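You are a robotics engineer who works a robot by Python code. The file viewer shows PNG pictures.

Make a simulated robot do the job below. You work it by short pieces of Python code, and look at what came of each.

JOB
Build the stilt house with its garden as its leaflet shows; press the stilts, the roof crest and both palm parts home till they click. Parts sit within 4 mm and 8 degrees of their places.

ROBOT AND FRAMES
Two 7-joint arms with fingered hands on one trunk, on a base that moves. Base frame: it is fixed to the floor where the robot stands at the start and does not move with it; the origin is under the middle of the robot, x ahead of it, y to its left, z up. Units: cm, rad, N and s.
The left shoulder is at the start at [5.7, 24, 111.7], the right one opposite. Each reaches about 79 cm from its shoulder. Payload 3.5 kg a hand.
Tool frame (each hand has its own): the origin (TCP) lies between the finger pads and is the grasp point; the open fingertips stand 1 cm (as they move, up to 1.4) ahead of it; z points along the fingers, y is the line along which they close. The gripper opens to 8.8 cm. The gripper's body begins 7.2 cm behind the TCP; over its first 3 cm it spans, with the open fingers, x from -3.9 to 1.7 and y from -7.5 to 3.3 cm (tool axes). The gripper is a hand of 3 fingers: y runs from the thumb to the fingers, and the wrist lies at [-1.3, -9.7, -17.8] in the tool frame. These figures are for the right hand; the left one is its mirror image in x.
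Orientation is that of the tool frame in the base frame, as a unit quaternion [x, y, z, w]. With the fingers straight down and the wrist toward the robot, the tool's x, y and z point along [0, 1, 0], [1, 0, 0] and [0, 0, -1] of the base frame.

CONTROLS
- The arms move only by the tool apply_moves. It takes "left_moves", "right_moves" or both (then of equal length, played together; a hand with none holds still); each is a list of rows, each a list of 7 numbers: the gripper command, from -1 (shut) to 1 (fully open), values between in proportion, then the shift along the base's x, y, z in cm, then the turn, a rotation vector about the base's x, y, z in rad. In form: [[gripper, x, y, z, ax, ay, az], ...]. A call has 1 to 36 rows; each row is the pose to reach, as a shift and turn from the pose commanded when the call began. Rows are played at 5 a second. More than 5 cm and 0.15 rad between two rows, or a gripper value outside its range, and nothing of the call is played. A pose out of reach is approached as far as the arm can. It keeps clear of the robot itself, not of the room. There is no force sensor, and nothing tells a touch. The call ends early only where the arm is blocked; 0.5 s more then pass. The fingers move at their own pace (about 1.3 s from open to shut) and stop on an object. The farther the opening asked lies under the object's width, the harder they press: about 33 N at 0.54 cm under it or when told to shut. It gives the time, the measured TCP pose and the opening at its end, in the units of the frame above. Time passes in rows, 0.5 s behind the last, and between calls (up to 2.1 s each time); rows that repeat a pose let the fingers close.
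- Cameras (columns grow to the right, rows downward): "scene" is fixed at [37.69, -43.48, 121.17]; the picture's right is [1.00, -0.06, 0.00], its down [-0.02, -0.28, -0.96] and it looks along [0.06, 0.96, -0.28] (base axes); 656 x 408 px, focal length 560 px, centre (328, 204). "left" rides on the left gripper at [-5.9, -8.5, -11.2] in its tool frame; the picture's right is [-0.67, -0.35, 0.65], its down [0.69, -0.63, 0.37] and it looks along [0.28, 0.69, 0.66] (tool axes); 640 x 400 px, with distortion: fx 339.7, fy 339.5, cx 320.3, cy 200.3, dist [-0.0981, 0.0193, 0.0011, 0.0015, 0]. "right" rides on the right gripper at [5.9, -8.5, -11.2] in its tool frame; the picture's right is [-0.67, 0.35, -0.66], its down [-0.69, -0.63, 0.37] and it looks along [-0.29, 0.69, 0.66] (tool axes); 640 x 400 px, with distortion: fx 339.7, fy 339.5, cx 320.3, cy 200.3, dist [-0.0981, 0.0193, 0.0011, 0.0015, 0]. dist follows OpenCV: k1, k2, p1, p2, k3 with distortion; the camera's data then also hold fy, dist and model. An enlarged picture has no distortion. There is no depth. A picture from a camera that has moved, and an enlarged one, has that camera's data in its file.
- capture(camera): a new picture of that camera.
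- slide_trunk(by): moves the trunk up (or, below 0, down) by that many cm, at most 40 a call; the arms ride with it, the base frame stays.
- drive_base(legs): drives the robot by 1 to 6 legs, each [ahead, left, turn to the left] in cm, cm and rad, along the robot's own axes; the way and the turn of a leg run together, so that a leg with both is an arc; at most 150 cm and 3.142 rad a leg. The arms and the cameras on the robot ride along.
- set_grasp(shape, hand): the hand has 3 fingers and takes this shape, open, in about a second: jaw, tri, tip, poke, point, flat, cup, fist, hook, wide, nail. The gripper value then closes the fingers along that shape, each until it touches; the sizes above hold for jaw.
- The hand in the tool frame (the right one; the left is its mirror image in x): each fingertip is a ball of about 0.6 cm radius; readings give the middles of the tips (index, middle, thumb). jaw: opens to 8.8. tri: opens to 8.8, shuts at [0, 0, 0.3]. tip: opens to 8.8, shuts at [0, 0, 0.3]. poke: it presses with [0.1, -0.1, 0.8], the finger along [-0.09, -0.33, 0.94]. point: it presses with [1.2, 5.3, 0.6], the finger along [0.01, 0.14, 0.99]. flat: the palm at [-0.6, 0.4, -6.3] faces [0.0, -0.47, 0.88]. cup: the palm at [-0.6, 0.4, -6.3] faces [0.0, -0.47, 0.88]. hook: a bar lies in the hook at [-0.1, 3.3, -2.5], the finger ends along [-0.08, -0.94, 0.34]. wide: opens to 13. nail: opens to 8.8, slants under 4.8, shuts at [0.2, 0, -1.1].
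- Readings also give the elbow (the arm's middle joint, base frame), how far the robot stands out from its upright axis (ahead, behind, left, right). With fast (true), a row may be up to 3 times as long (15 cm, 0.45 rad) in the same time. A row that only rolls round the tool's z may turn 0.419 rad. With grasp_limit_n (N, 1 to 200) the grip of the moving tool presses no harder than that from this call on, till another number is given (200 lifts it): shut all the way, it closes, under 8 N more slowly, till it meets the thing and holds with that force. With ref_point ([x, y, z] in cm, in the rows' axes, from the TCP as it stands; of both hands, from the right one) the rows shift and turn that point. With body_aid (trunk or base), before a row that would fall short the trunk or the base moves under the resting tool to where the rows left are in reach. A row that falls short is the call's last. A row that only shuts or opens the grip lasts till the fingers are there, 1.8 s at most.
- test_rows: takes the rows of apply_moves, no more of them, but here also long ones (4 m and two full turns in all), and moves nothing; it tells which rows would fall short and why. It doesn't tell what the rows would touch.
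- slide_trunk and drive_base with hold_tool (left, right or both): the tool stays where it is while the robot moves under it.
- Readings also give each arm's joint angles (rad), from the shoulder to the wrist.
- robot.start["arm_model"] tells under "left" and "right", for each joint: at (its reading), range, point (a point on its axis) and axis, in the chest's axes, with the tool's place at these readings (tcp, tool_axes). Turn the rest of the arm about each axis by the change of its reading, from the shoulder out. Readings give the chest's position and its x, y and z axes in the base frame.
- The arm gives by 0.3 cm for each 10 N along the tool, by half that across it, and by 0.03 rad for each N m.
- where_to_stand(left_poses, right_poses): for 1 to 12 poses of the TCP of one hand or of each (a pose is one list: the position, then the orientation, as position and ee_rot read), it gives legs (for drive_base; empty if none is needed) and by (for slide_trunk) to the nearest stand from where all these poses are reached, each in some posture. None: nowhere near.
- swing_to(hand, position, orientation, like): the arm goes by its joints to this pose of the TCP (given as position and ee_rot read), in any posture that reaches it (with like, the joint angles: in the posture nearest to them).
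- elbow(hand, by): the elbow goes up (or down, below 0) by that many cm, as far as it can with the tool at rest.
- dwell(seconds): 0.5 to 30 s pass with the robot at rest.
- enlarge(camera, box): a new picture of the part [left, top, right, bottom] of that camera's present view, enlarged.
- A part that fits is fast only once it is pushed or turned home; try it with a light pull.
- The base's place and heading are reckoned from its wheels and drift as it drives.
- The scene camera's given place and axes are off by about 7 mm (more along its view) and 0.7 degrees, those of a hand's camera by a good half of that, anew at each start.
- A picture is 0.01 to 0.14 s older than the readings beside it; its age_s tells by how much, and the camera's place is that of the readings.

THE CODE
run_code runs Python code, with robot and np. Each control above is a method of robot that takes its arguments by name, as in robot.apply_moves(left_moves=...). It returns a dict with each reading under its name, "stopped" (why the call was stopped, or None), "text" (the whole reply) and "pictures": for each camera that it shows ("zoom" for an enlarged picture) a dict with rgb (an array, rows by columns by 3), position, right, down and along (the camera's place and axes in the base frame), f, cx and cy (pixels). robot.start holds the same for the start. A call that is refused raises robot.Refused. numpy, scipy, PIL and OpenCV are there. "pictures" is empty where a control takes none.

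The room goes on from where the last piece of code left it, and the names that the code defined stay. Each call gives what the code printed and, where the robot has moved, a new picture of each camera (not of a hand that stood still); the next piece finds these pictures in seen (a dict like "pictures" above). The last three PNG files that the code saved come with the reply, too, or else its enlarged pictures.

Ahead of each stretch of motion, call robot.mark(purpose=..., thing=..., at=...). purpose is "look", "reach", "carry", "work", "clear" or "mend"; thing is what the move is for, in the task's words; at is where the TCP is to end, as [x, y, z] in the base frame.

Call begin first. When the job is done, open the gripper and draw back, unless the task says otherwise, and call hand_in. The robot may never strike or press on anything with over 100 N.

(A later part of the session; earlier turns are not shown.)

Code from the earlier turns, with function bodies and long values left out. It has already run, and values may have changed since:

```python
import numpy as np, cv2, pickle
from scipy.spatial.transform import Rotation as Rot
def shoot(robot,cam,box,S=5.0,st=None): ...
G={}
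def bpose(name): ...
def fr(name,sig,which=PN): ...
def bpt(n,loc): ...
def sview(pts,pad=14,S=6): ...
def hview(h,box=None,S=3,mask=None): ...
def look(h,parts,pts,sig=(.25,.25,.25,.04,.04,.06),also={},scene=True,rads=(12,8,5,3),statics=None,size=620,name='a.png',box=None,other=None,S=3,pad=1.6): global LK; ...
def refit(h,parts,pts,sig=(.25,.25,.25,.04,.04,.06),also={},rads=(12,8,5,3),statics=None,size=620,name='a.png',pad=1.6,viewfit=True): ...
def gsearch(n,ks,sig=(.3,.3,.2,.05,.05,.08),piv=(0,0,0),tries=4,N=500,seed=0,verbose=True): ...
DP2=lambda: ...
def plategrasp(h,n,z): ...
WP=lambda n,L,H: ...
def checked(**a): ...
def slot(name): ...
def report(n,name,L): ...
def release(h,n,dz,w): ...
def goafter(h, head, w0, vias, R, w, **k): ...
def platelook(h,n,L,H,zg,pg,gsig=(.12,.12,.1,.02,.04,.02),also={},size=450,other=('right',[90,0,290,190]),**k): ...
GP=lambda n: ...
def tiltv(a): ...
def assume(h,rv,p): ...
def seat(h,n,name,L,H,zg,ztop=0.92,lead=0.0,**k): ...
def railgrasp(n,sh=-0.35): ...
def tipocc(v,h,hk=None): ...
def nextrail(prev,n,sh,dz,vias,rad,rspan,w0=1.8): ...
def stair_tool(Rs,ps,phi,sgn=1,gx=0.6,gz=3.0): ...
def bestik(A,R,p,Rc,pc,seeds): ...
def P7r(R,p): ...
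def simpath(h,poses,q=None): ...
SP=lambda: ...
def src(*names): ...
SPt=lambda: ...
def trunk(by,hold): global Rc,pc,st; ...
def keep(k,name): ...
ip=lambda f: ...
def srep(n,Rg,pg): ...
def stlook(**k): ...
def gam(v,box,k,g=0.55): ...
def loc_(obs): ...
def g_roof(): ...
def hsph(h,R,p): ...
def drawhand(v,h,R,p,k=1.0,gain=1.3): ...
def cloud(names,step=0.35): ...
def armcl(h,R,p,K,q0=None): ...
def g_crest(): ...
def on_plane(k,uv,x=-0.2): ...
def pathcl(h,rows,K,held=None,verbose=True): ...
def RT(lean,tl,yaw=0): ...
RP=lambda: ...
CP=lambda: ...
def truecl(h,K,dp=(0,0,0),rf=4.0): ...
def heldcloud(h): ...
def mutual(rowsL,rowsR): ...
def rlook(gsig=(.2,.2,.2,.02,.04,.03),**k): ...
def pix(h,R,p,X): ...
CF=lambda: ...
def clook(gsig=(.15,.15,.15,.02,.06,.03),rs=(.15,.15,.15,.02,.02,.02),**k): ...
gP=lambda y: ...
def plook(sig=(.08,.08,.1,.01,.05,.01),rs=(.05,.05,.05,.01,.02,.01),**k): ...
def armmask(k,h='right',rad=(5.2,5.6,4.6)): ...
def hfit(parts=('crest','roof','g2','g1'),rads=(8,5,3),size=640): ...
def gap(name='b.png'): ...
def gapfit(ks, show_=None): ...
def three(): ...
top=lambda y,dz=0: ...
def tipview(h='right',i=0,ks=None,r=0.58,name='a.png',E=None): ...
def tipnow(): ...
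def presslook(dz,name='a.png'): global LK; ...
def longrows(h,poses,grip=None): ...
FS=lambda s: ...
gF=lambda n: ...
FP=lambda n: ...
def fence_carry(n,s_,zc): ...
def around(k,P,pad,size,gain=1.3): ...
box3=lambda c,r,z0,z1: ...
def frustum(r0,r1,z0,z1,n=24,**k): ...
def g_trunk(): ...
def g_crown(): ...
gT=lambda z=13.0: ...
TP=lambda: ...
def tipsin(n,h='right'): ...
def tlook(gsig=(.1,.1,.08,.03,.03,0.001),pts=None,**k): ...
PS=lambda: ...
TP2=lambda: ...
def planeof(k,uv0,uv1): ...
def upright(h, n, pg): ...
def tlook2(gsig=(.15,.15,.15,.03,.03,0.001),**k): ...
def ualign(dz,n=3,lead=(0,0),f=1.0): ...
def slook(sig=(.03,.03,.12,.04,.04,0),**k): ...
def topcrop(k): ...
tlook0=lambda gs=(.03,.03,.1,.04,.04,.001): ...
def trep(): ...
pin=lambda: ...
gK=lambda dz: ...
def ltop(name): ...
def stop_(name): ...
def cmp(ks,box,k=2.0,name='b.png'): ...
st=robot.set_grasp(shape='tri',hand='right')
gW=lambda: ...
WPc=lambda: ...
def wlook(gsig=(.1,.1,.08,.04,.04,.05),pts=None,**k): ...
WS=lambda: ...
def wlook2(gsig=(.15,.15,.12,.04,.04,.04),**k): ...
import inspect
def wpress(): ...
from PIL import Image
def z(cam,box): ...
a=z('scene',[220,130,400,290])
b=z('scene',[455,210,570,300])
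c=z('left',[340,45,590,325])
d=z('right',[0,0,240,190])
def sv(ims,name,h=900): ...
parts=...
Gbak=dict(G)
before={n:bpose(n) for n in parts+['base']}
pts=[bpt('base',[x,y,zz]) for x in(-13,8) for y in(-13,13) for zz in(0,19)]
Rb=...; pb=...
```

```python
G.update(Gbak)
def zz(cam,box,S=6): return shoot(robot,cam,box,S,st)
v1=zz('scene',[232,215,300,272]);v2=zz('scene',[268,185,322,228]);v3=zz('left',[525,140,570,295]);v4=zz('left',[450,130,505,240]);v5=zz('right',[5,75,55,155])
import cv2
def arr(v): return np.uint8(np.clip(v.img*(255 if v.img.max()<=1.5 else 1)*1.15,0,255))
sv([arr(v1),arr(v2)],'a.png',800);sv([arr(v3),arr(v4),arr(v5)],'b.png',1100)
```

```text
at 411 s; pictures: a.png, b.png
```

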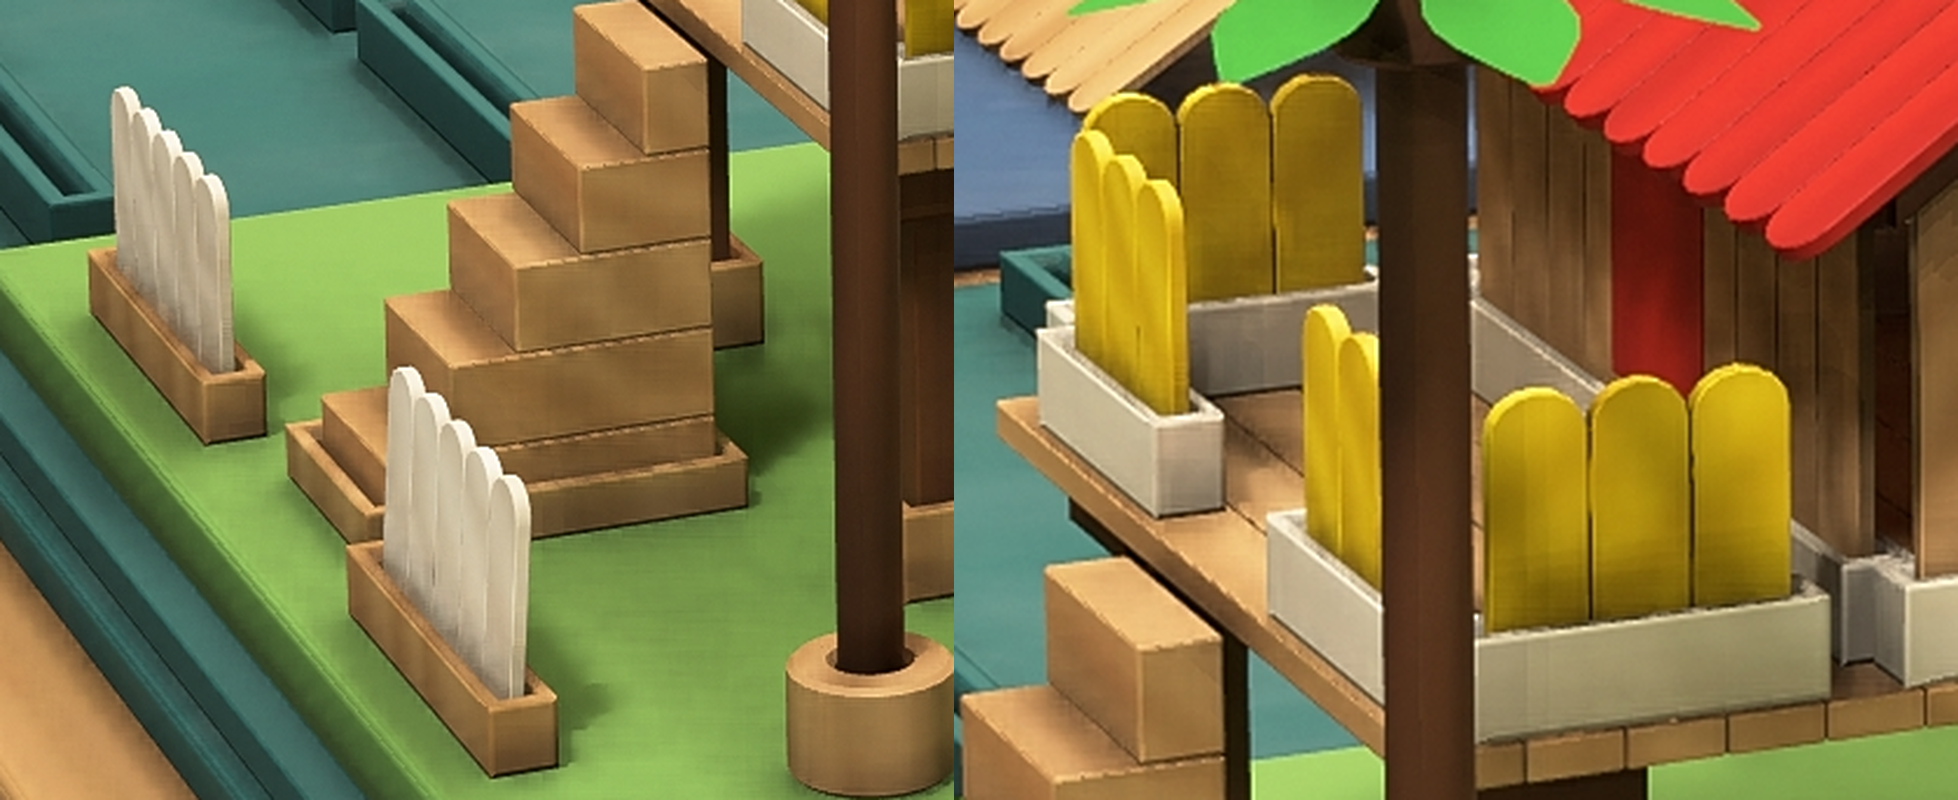

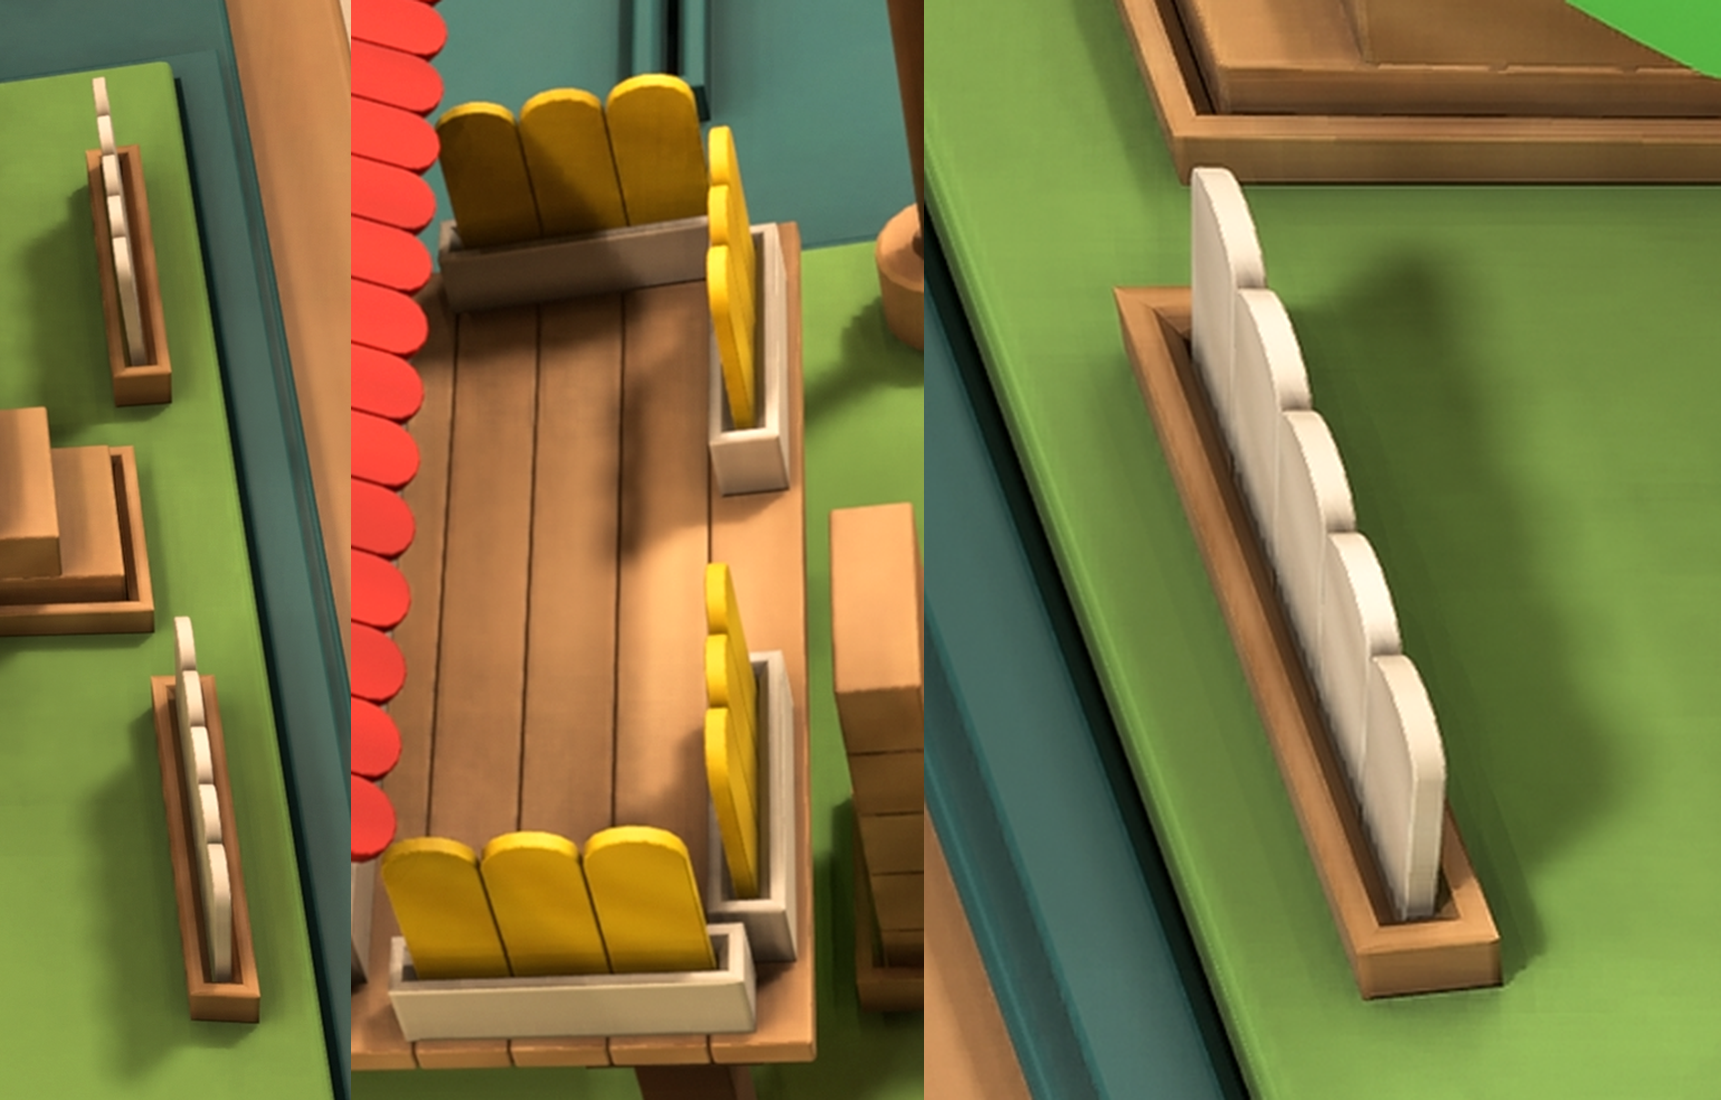

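```python
Rb,pb=bpose('base')
for n,rb,lb in [('fe2',[0,60,90,170],[505,130,580,215]),('fe1',[0,0,60,70],[515,210,590,300]),('ra1',[40,0,120,60],[455,175,520,245])]:
    pts=[bpt(n,[x,y,zz_]) for x in(-1,1) for y in(-3,3) for zz_ in(0,3.5)]
    try:
        look('right',[n],pts,(.08,.1,.1,.03,.04,.02),box=rb,other=('left',lb),S=6,size=600,pad=0.8,name=n+'.png',rads=(10,7,5,3))
        R,p=bpose(n);print('==>',n,(Rb.T@(p-pb)).round(2),np.degrees(Rot.from_matrix(Rb.T@R).as_rotvec()).round(1))
    except Exception as e:
        import traceback;traceback.print_exc()
```

```text
r385 view score 0.52 tries 8 [-0.15  0.05  0.07]
l387 view score 0.56 tries 8 [ 0.19 -0.    0.05]
est change [-0.01  0.01 -0.05] [0.0005, -0.0017, 0.0011]
r385:n1236 in0.64 s386:n873 in0.76 l387:n345 in0.74
fe2 45.629 30.973 1.631 -0.034 -0.006 0.012 sd [0.007, 0.03, 0.02, 0.011, 0.003, 0.001] score [0.29, 0.28, 0.3]
==> fe2 [-11.81  -5.89   0.2 ] [-1.9 -0.3  0.6]
r388 view score 0.67 tries 8 [-0.15  0.03  0.05]
l390 view score 0.58 tries 8 [ 0.09  0.01 -0.22]
est change [-0.    0.01 -0.01] [-0.0008, 0.0007, -0.0008]
r388:n513 in0.85 s389:n1155 in0.75 l390:n319 in0.81
fe1 45.565 42.789 1.407 -0.011 0.022 0.002 sd [0.009, 0.033, 0.015, 0.009, 0.003, 0.002] score [0.54, 0.52, 0.6]
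==> fe1 [-11.86   5.93  -0.02] [-0.6  1.3  0. ]
r391 view score 0.63 tries 8 [-0.1   0.02 -0.03]
l393 view score 0.63 tries 8 [ 0.02  0.17 -0.11]
est change [-0.02 -0.04  0.12] [-0.001, 0.0001, -0.0001]
r391:n704 in0.79 s392:n1288 in0.74 l393:n564 in0.79
ra1 51.422 40.370 7.602 0.015 0.007 -0.002 sd [0.011, 0.033, 0.02, 0.013, 0.004, 0.003] score [0.57, 0.48, 0.69]
==> ra1 [-6.    3.5   6.17] [ 0.8  0.5 -0.2]
at 411 s; pictures: fe2.png, fe1.png, ra1.png
```

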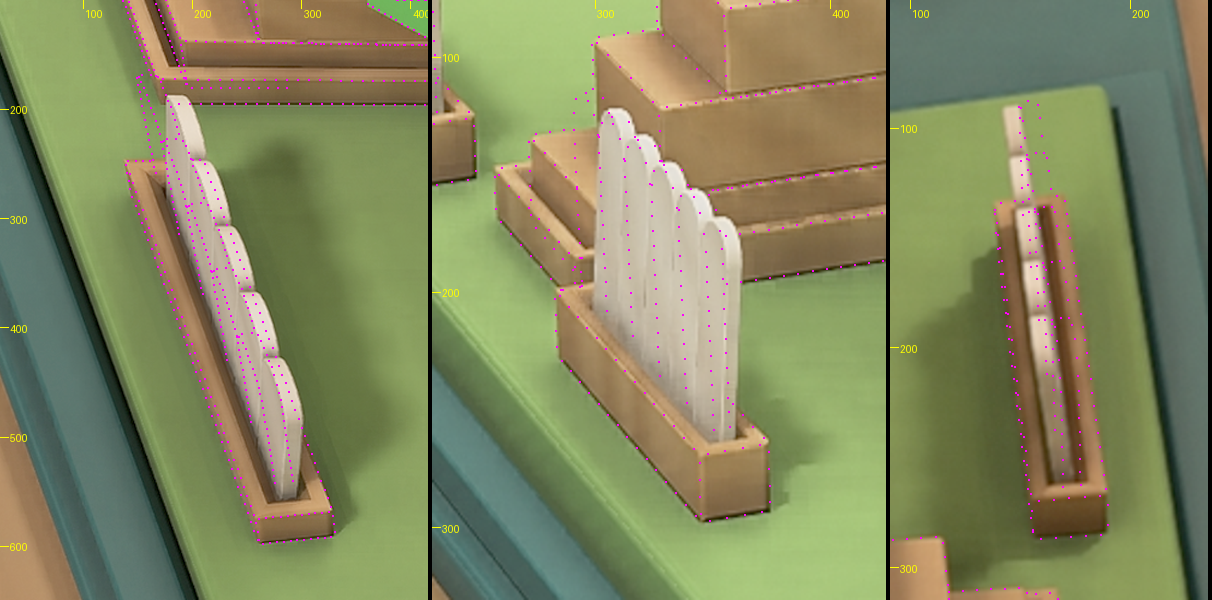

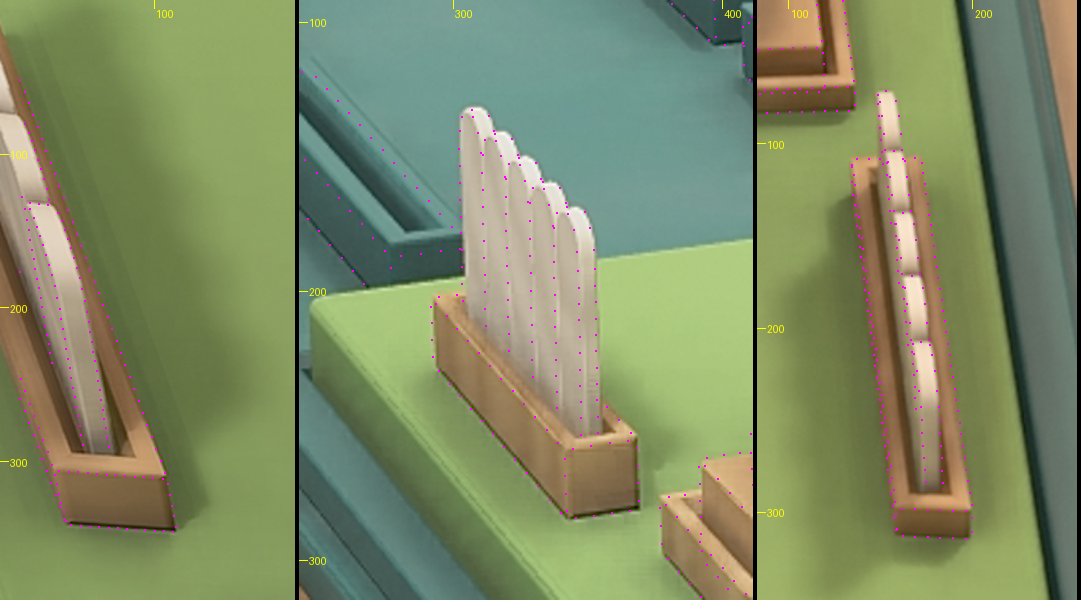

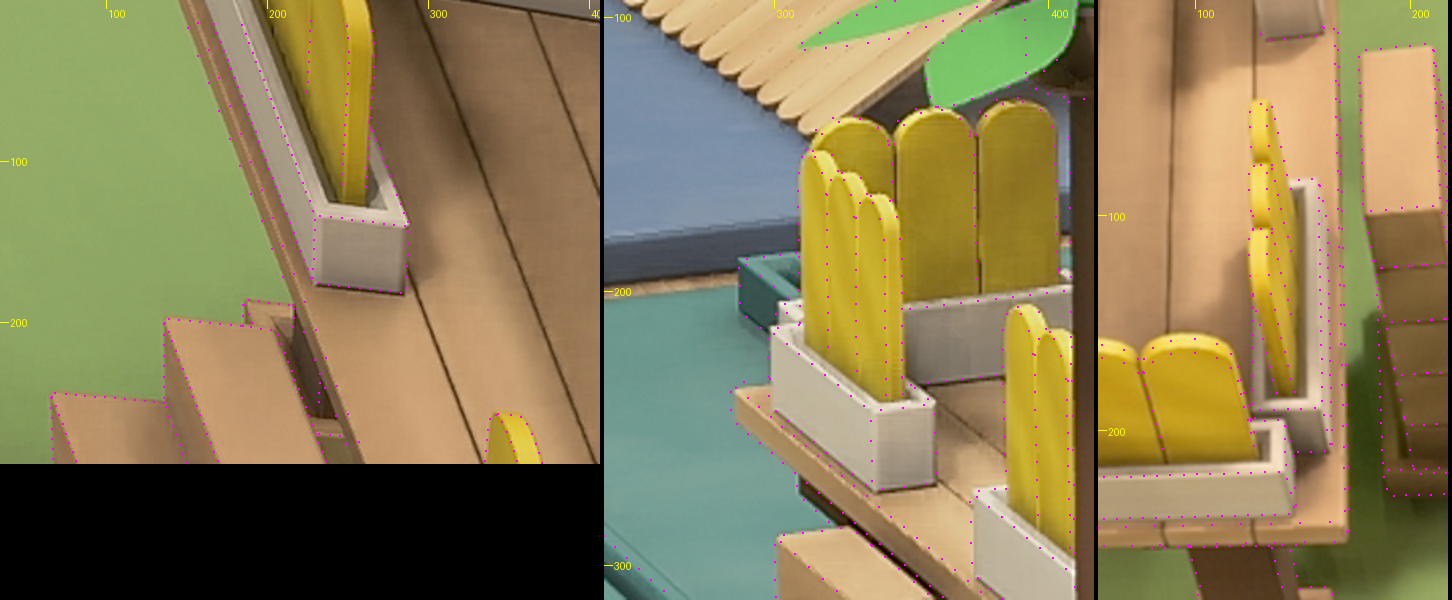

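```python
n='fe2'
for ry in (0.05,0.08,0.11):
    for k in ('u','v','z','rx','ry','yaw'): G['fe2.'+k]=Gbak['fe2.'+k]
    G['fe2.ry']=ry
    pts=[bpt(n,[x,y,zz_]) for x in(-1,1) for y in(-3,3) for zz_ in(0,3.5)]
    look('right',[n],pts,(.08,.1,.1,.03,.04,.02),box=[0,60,90,170],other=('left',[505,130,580,215]),S=6,size=600,pad=0.8,name='f%d.png'%(ry*100),rads=(8,6,4,3))
    R,p=bpose(n);print('==>',n,(Rb.T@(p-pb)).round(2),np.degrees(Rot.from_matrix(Rb.T@R).as_rotvec()).round(1),'top',(Rb.T@(bpt(n,[0,0,3.5])-pb)).round(2))
```

```text
r394 view score 0.56 tries 8 [-0.14  0.07  0.03]
l396 view score 0.72 tries 1 [ 0.17  0.01 -0.03]
est change [ 0.02  0.   -0.08] [0.0019, -0.0015, 0.0014]
r394:n1189 in0.73 s395:n868 in0.83 l396:n344 in0.88
fe2 45.590 30.831 1.407 -0.002 0.073 0.000 sd [0.007, 0.019, 0.013, 0.006, 0.002, 0.001] score [0.68, 0.5, 0.78]
==> fe2 [-11.85  -6.03  -0.02] [-0.1  4.2 -0.1] top [-11.59  -6.02   3.47]
r397 view score 0.53 tries 8 [-0.15  0.05  0.06]
l399 view score 0.52 tries 8 [0.13 0.02 0.14]
est change [ 0.    0.01 -0.02] [0.0001, 0.0004, -0.0004]
r397:n1189 in0.73 s398:n870 in0.85 l399:n344 in0.90
fe2 45.591 30.832 1.407 -0.002 0.073 0.000 sd [0.007, 0.019, 0.013, 0.006, 0.002, 0.001] score [0.68, 0.51, 0.78]
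==> fe2 [-11.85  -6.03  -0.02] [-0.1  4.2 -0.1] top [-11.59  -6.02   3.47]
r400 view score 0.53 tries 8 [-0.15  0.06  0.05]
l402 view score 0.6 tries 8 [ 0.13  0.   -0.1 ]
est change [-0.    0.   -0.01] [0.0001, 0.0004, -0.0004]
r400:n1192 in0.67 s401:n880 in0.81 l402:n342 in0.77
fe2 45.484 30.854 1.398 0.004 0.163 0.003 sd [0.009, 0.017, 0.013, 0.005, 0.003, 0.001] score [0.3, 0.37, 0.42]
==> fe2 [-11.96  -6.01  -0.03] [0.3 9.4 0.1] top [-11.38  -6.02   3.42]
at 411 s; pictures: f5.png, f8.png, f11.png
```

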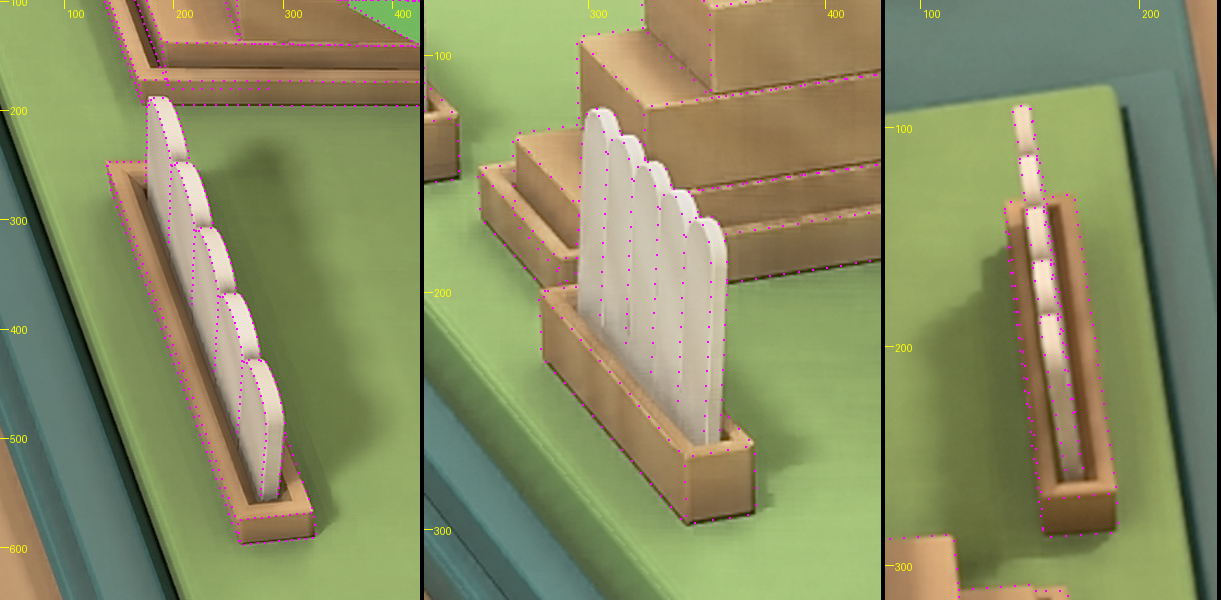

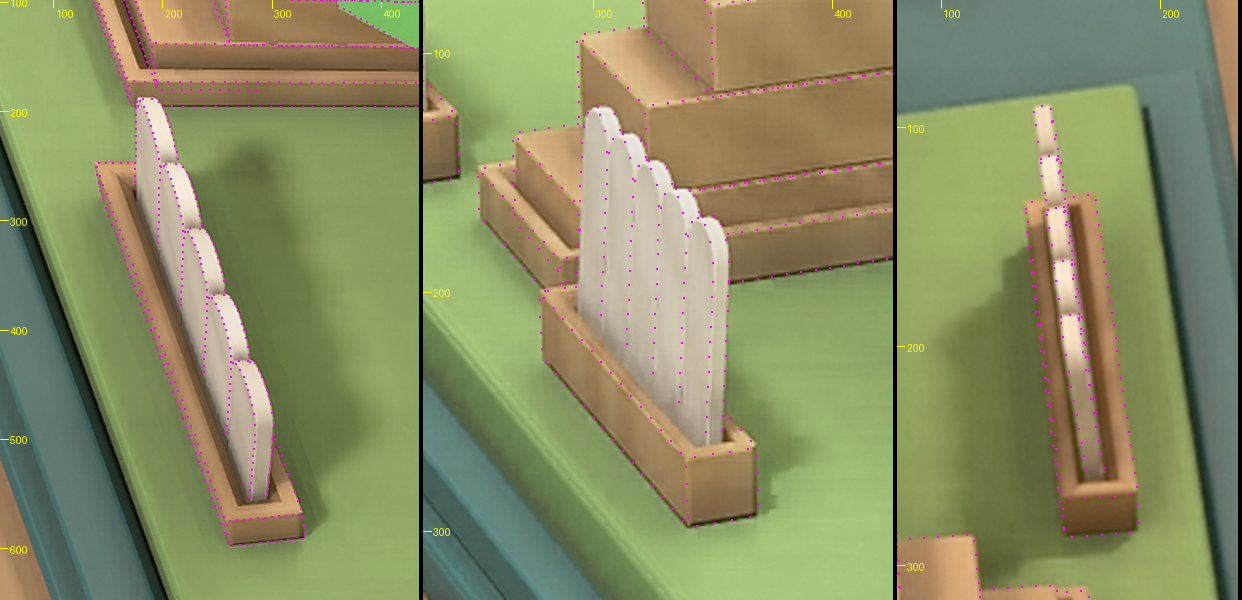

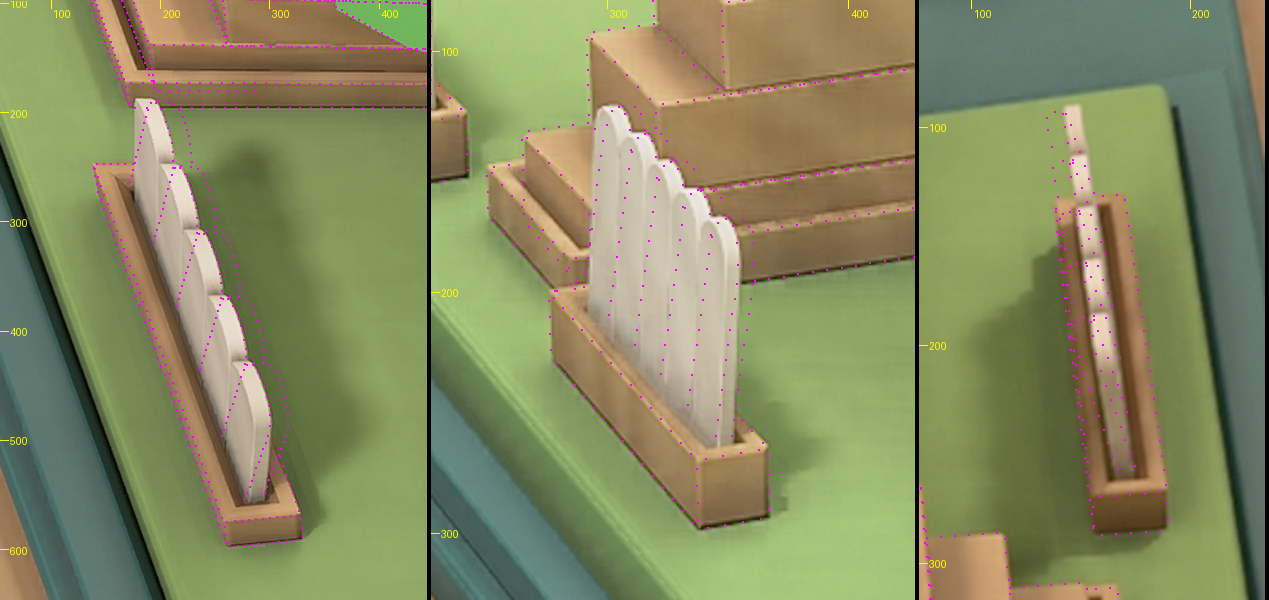

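Request:
hand_in()

```text
Handed in.
```

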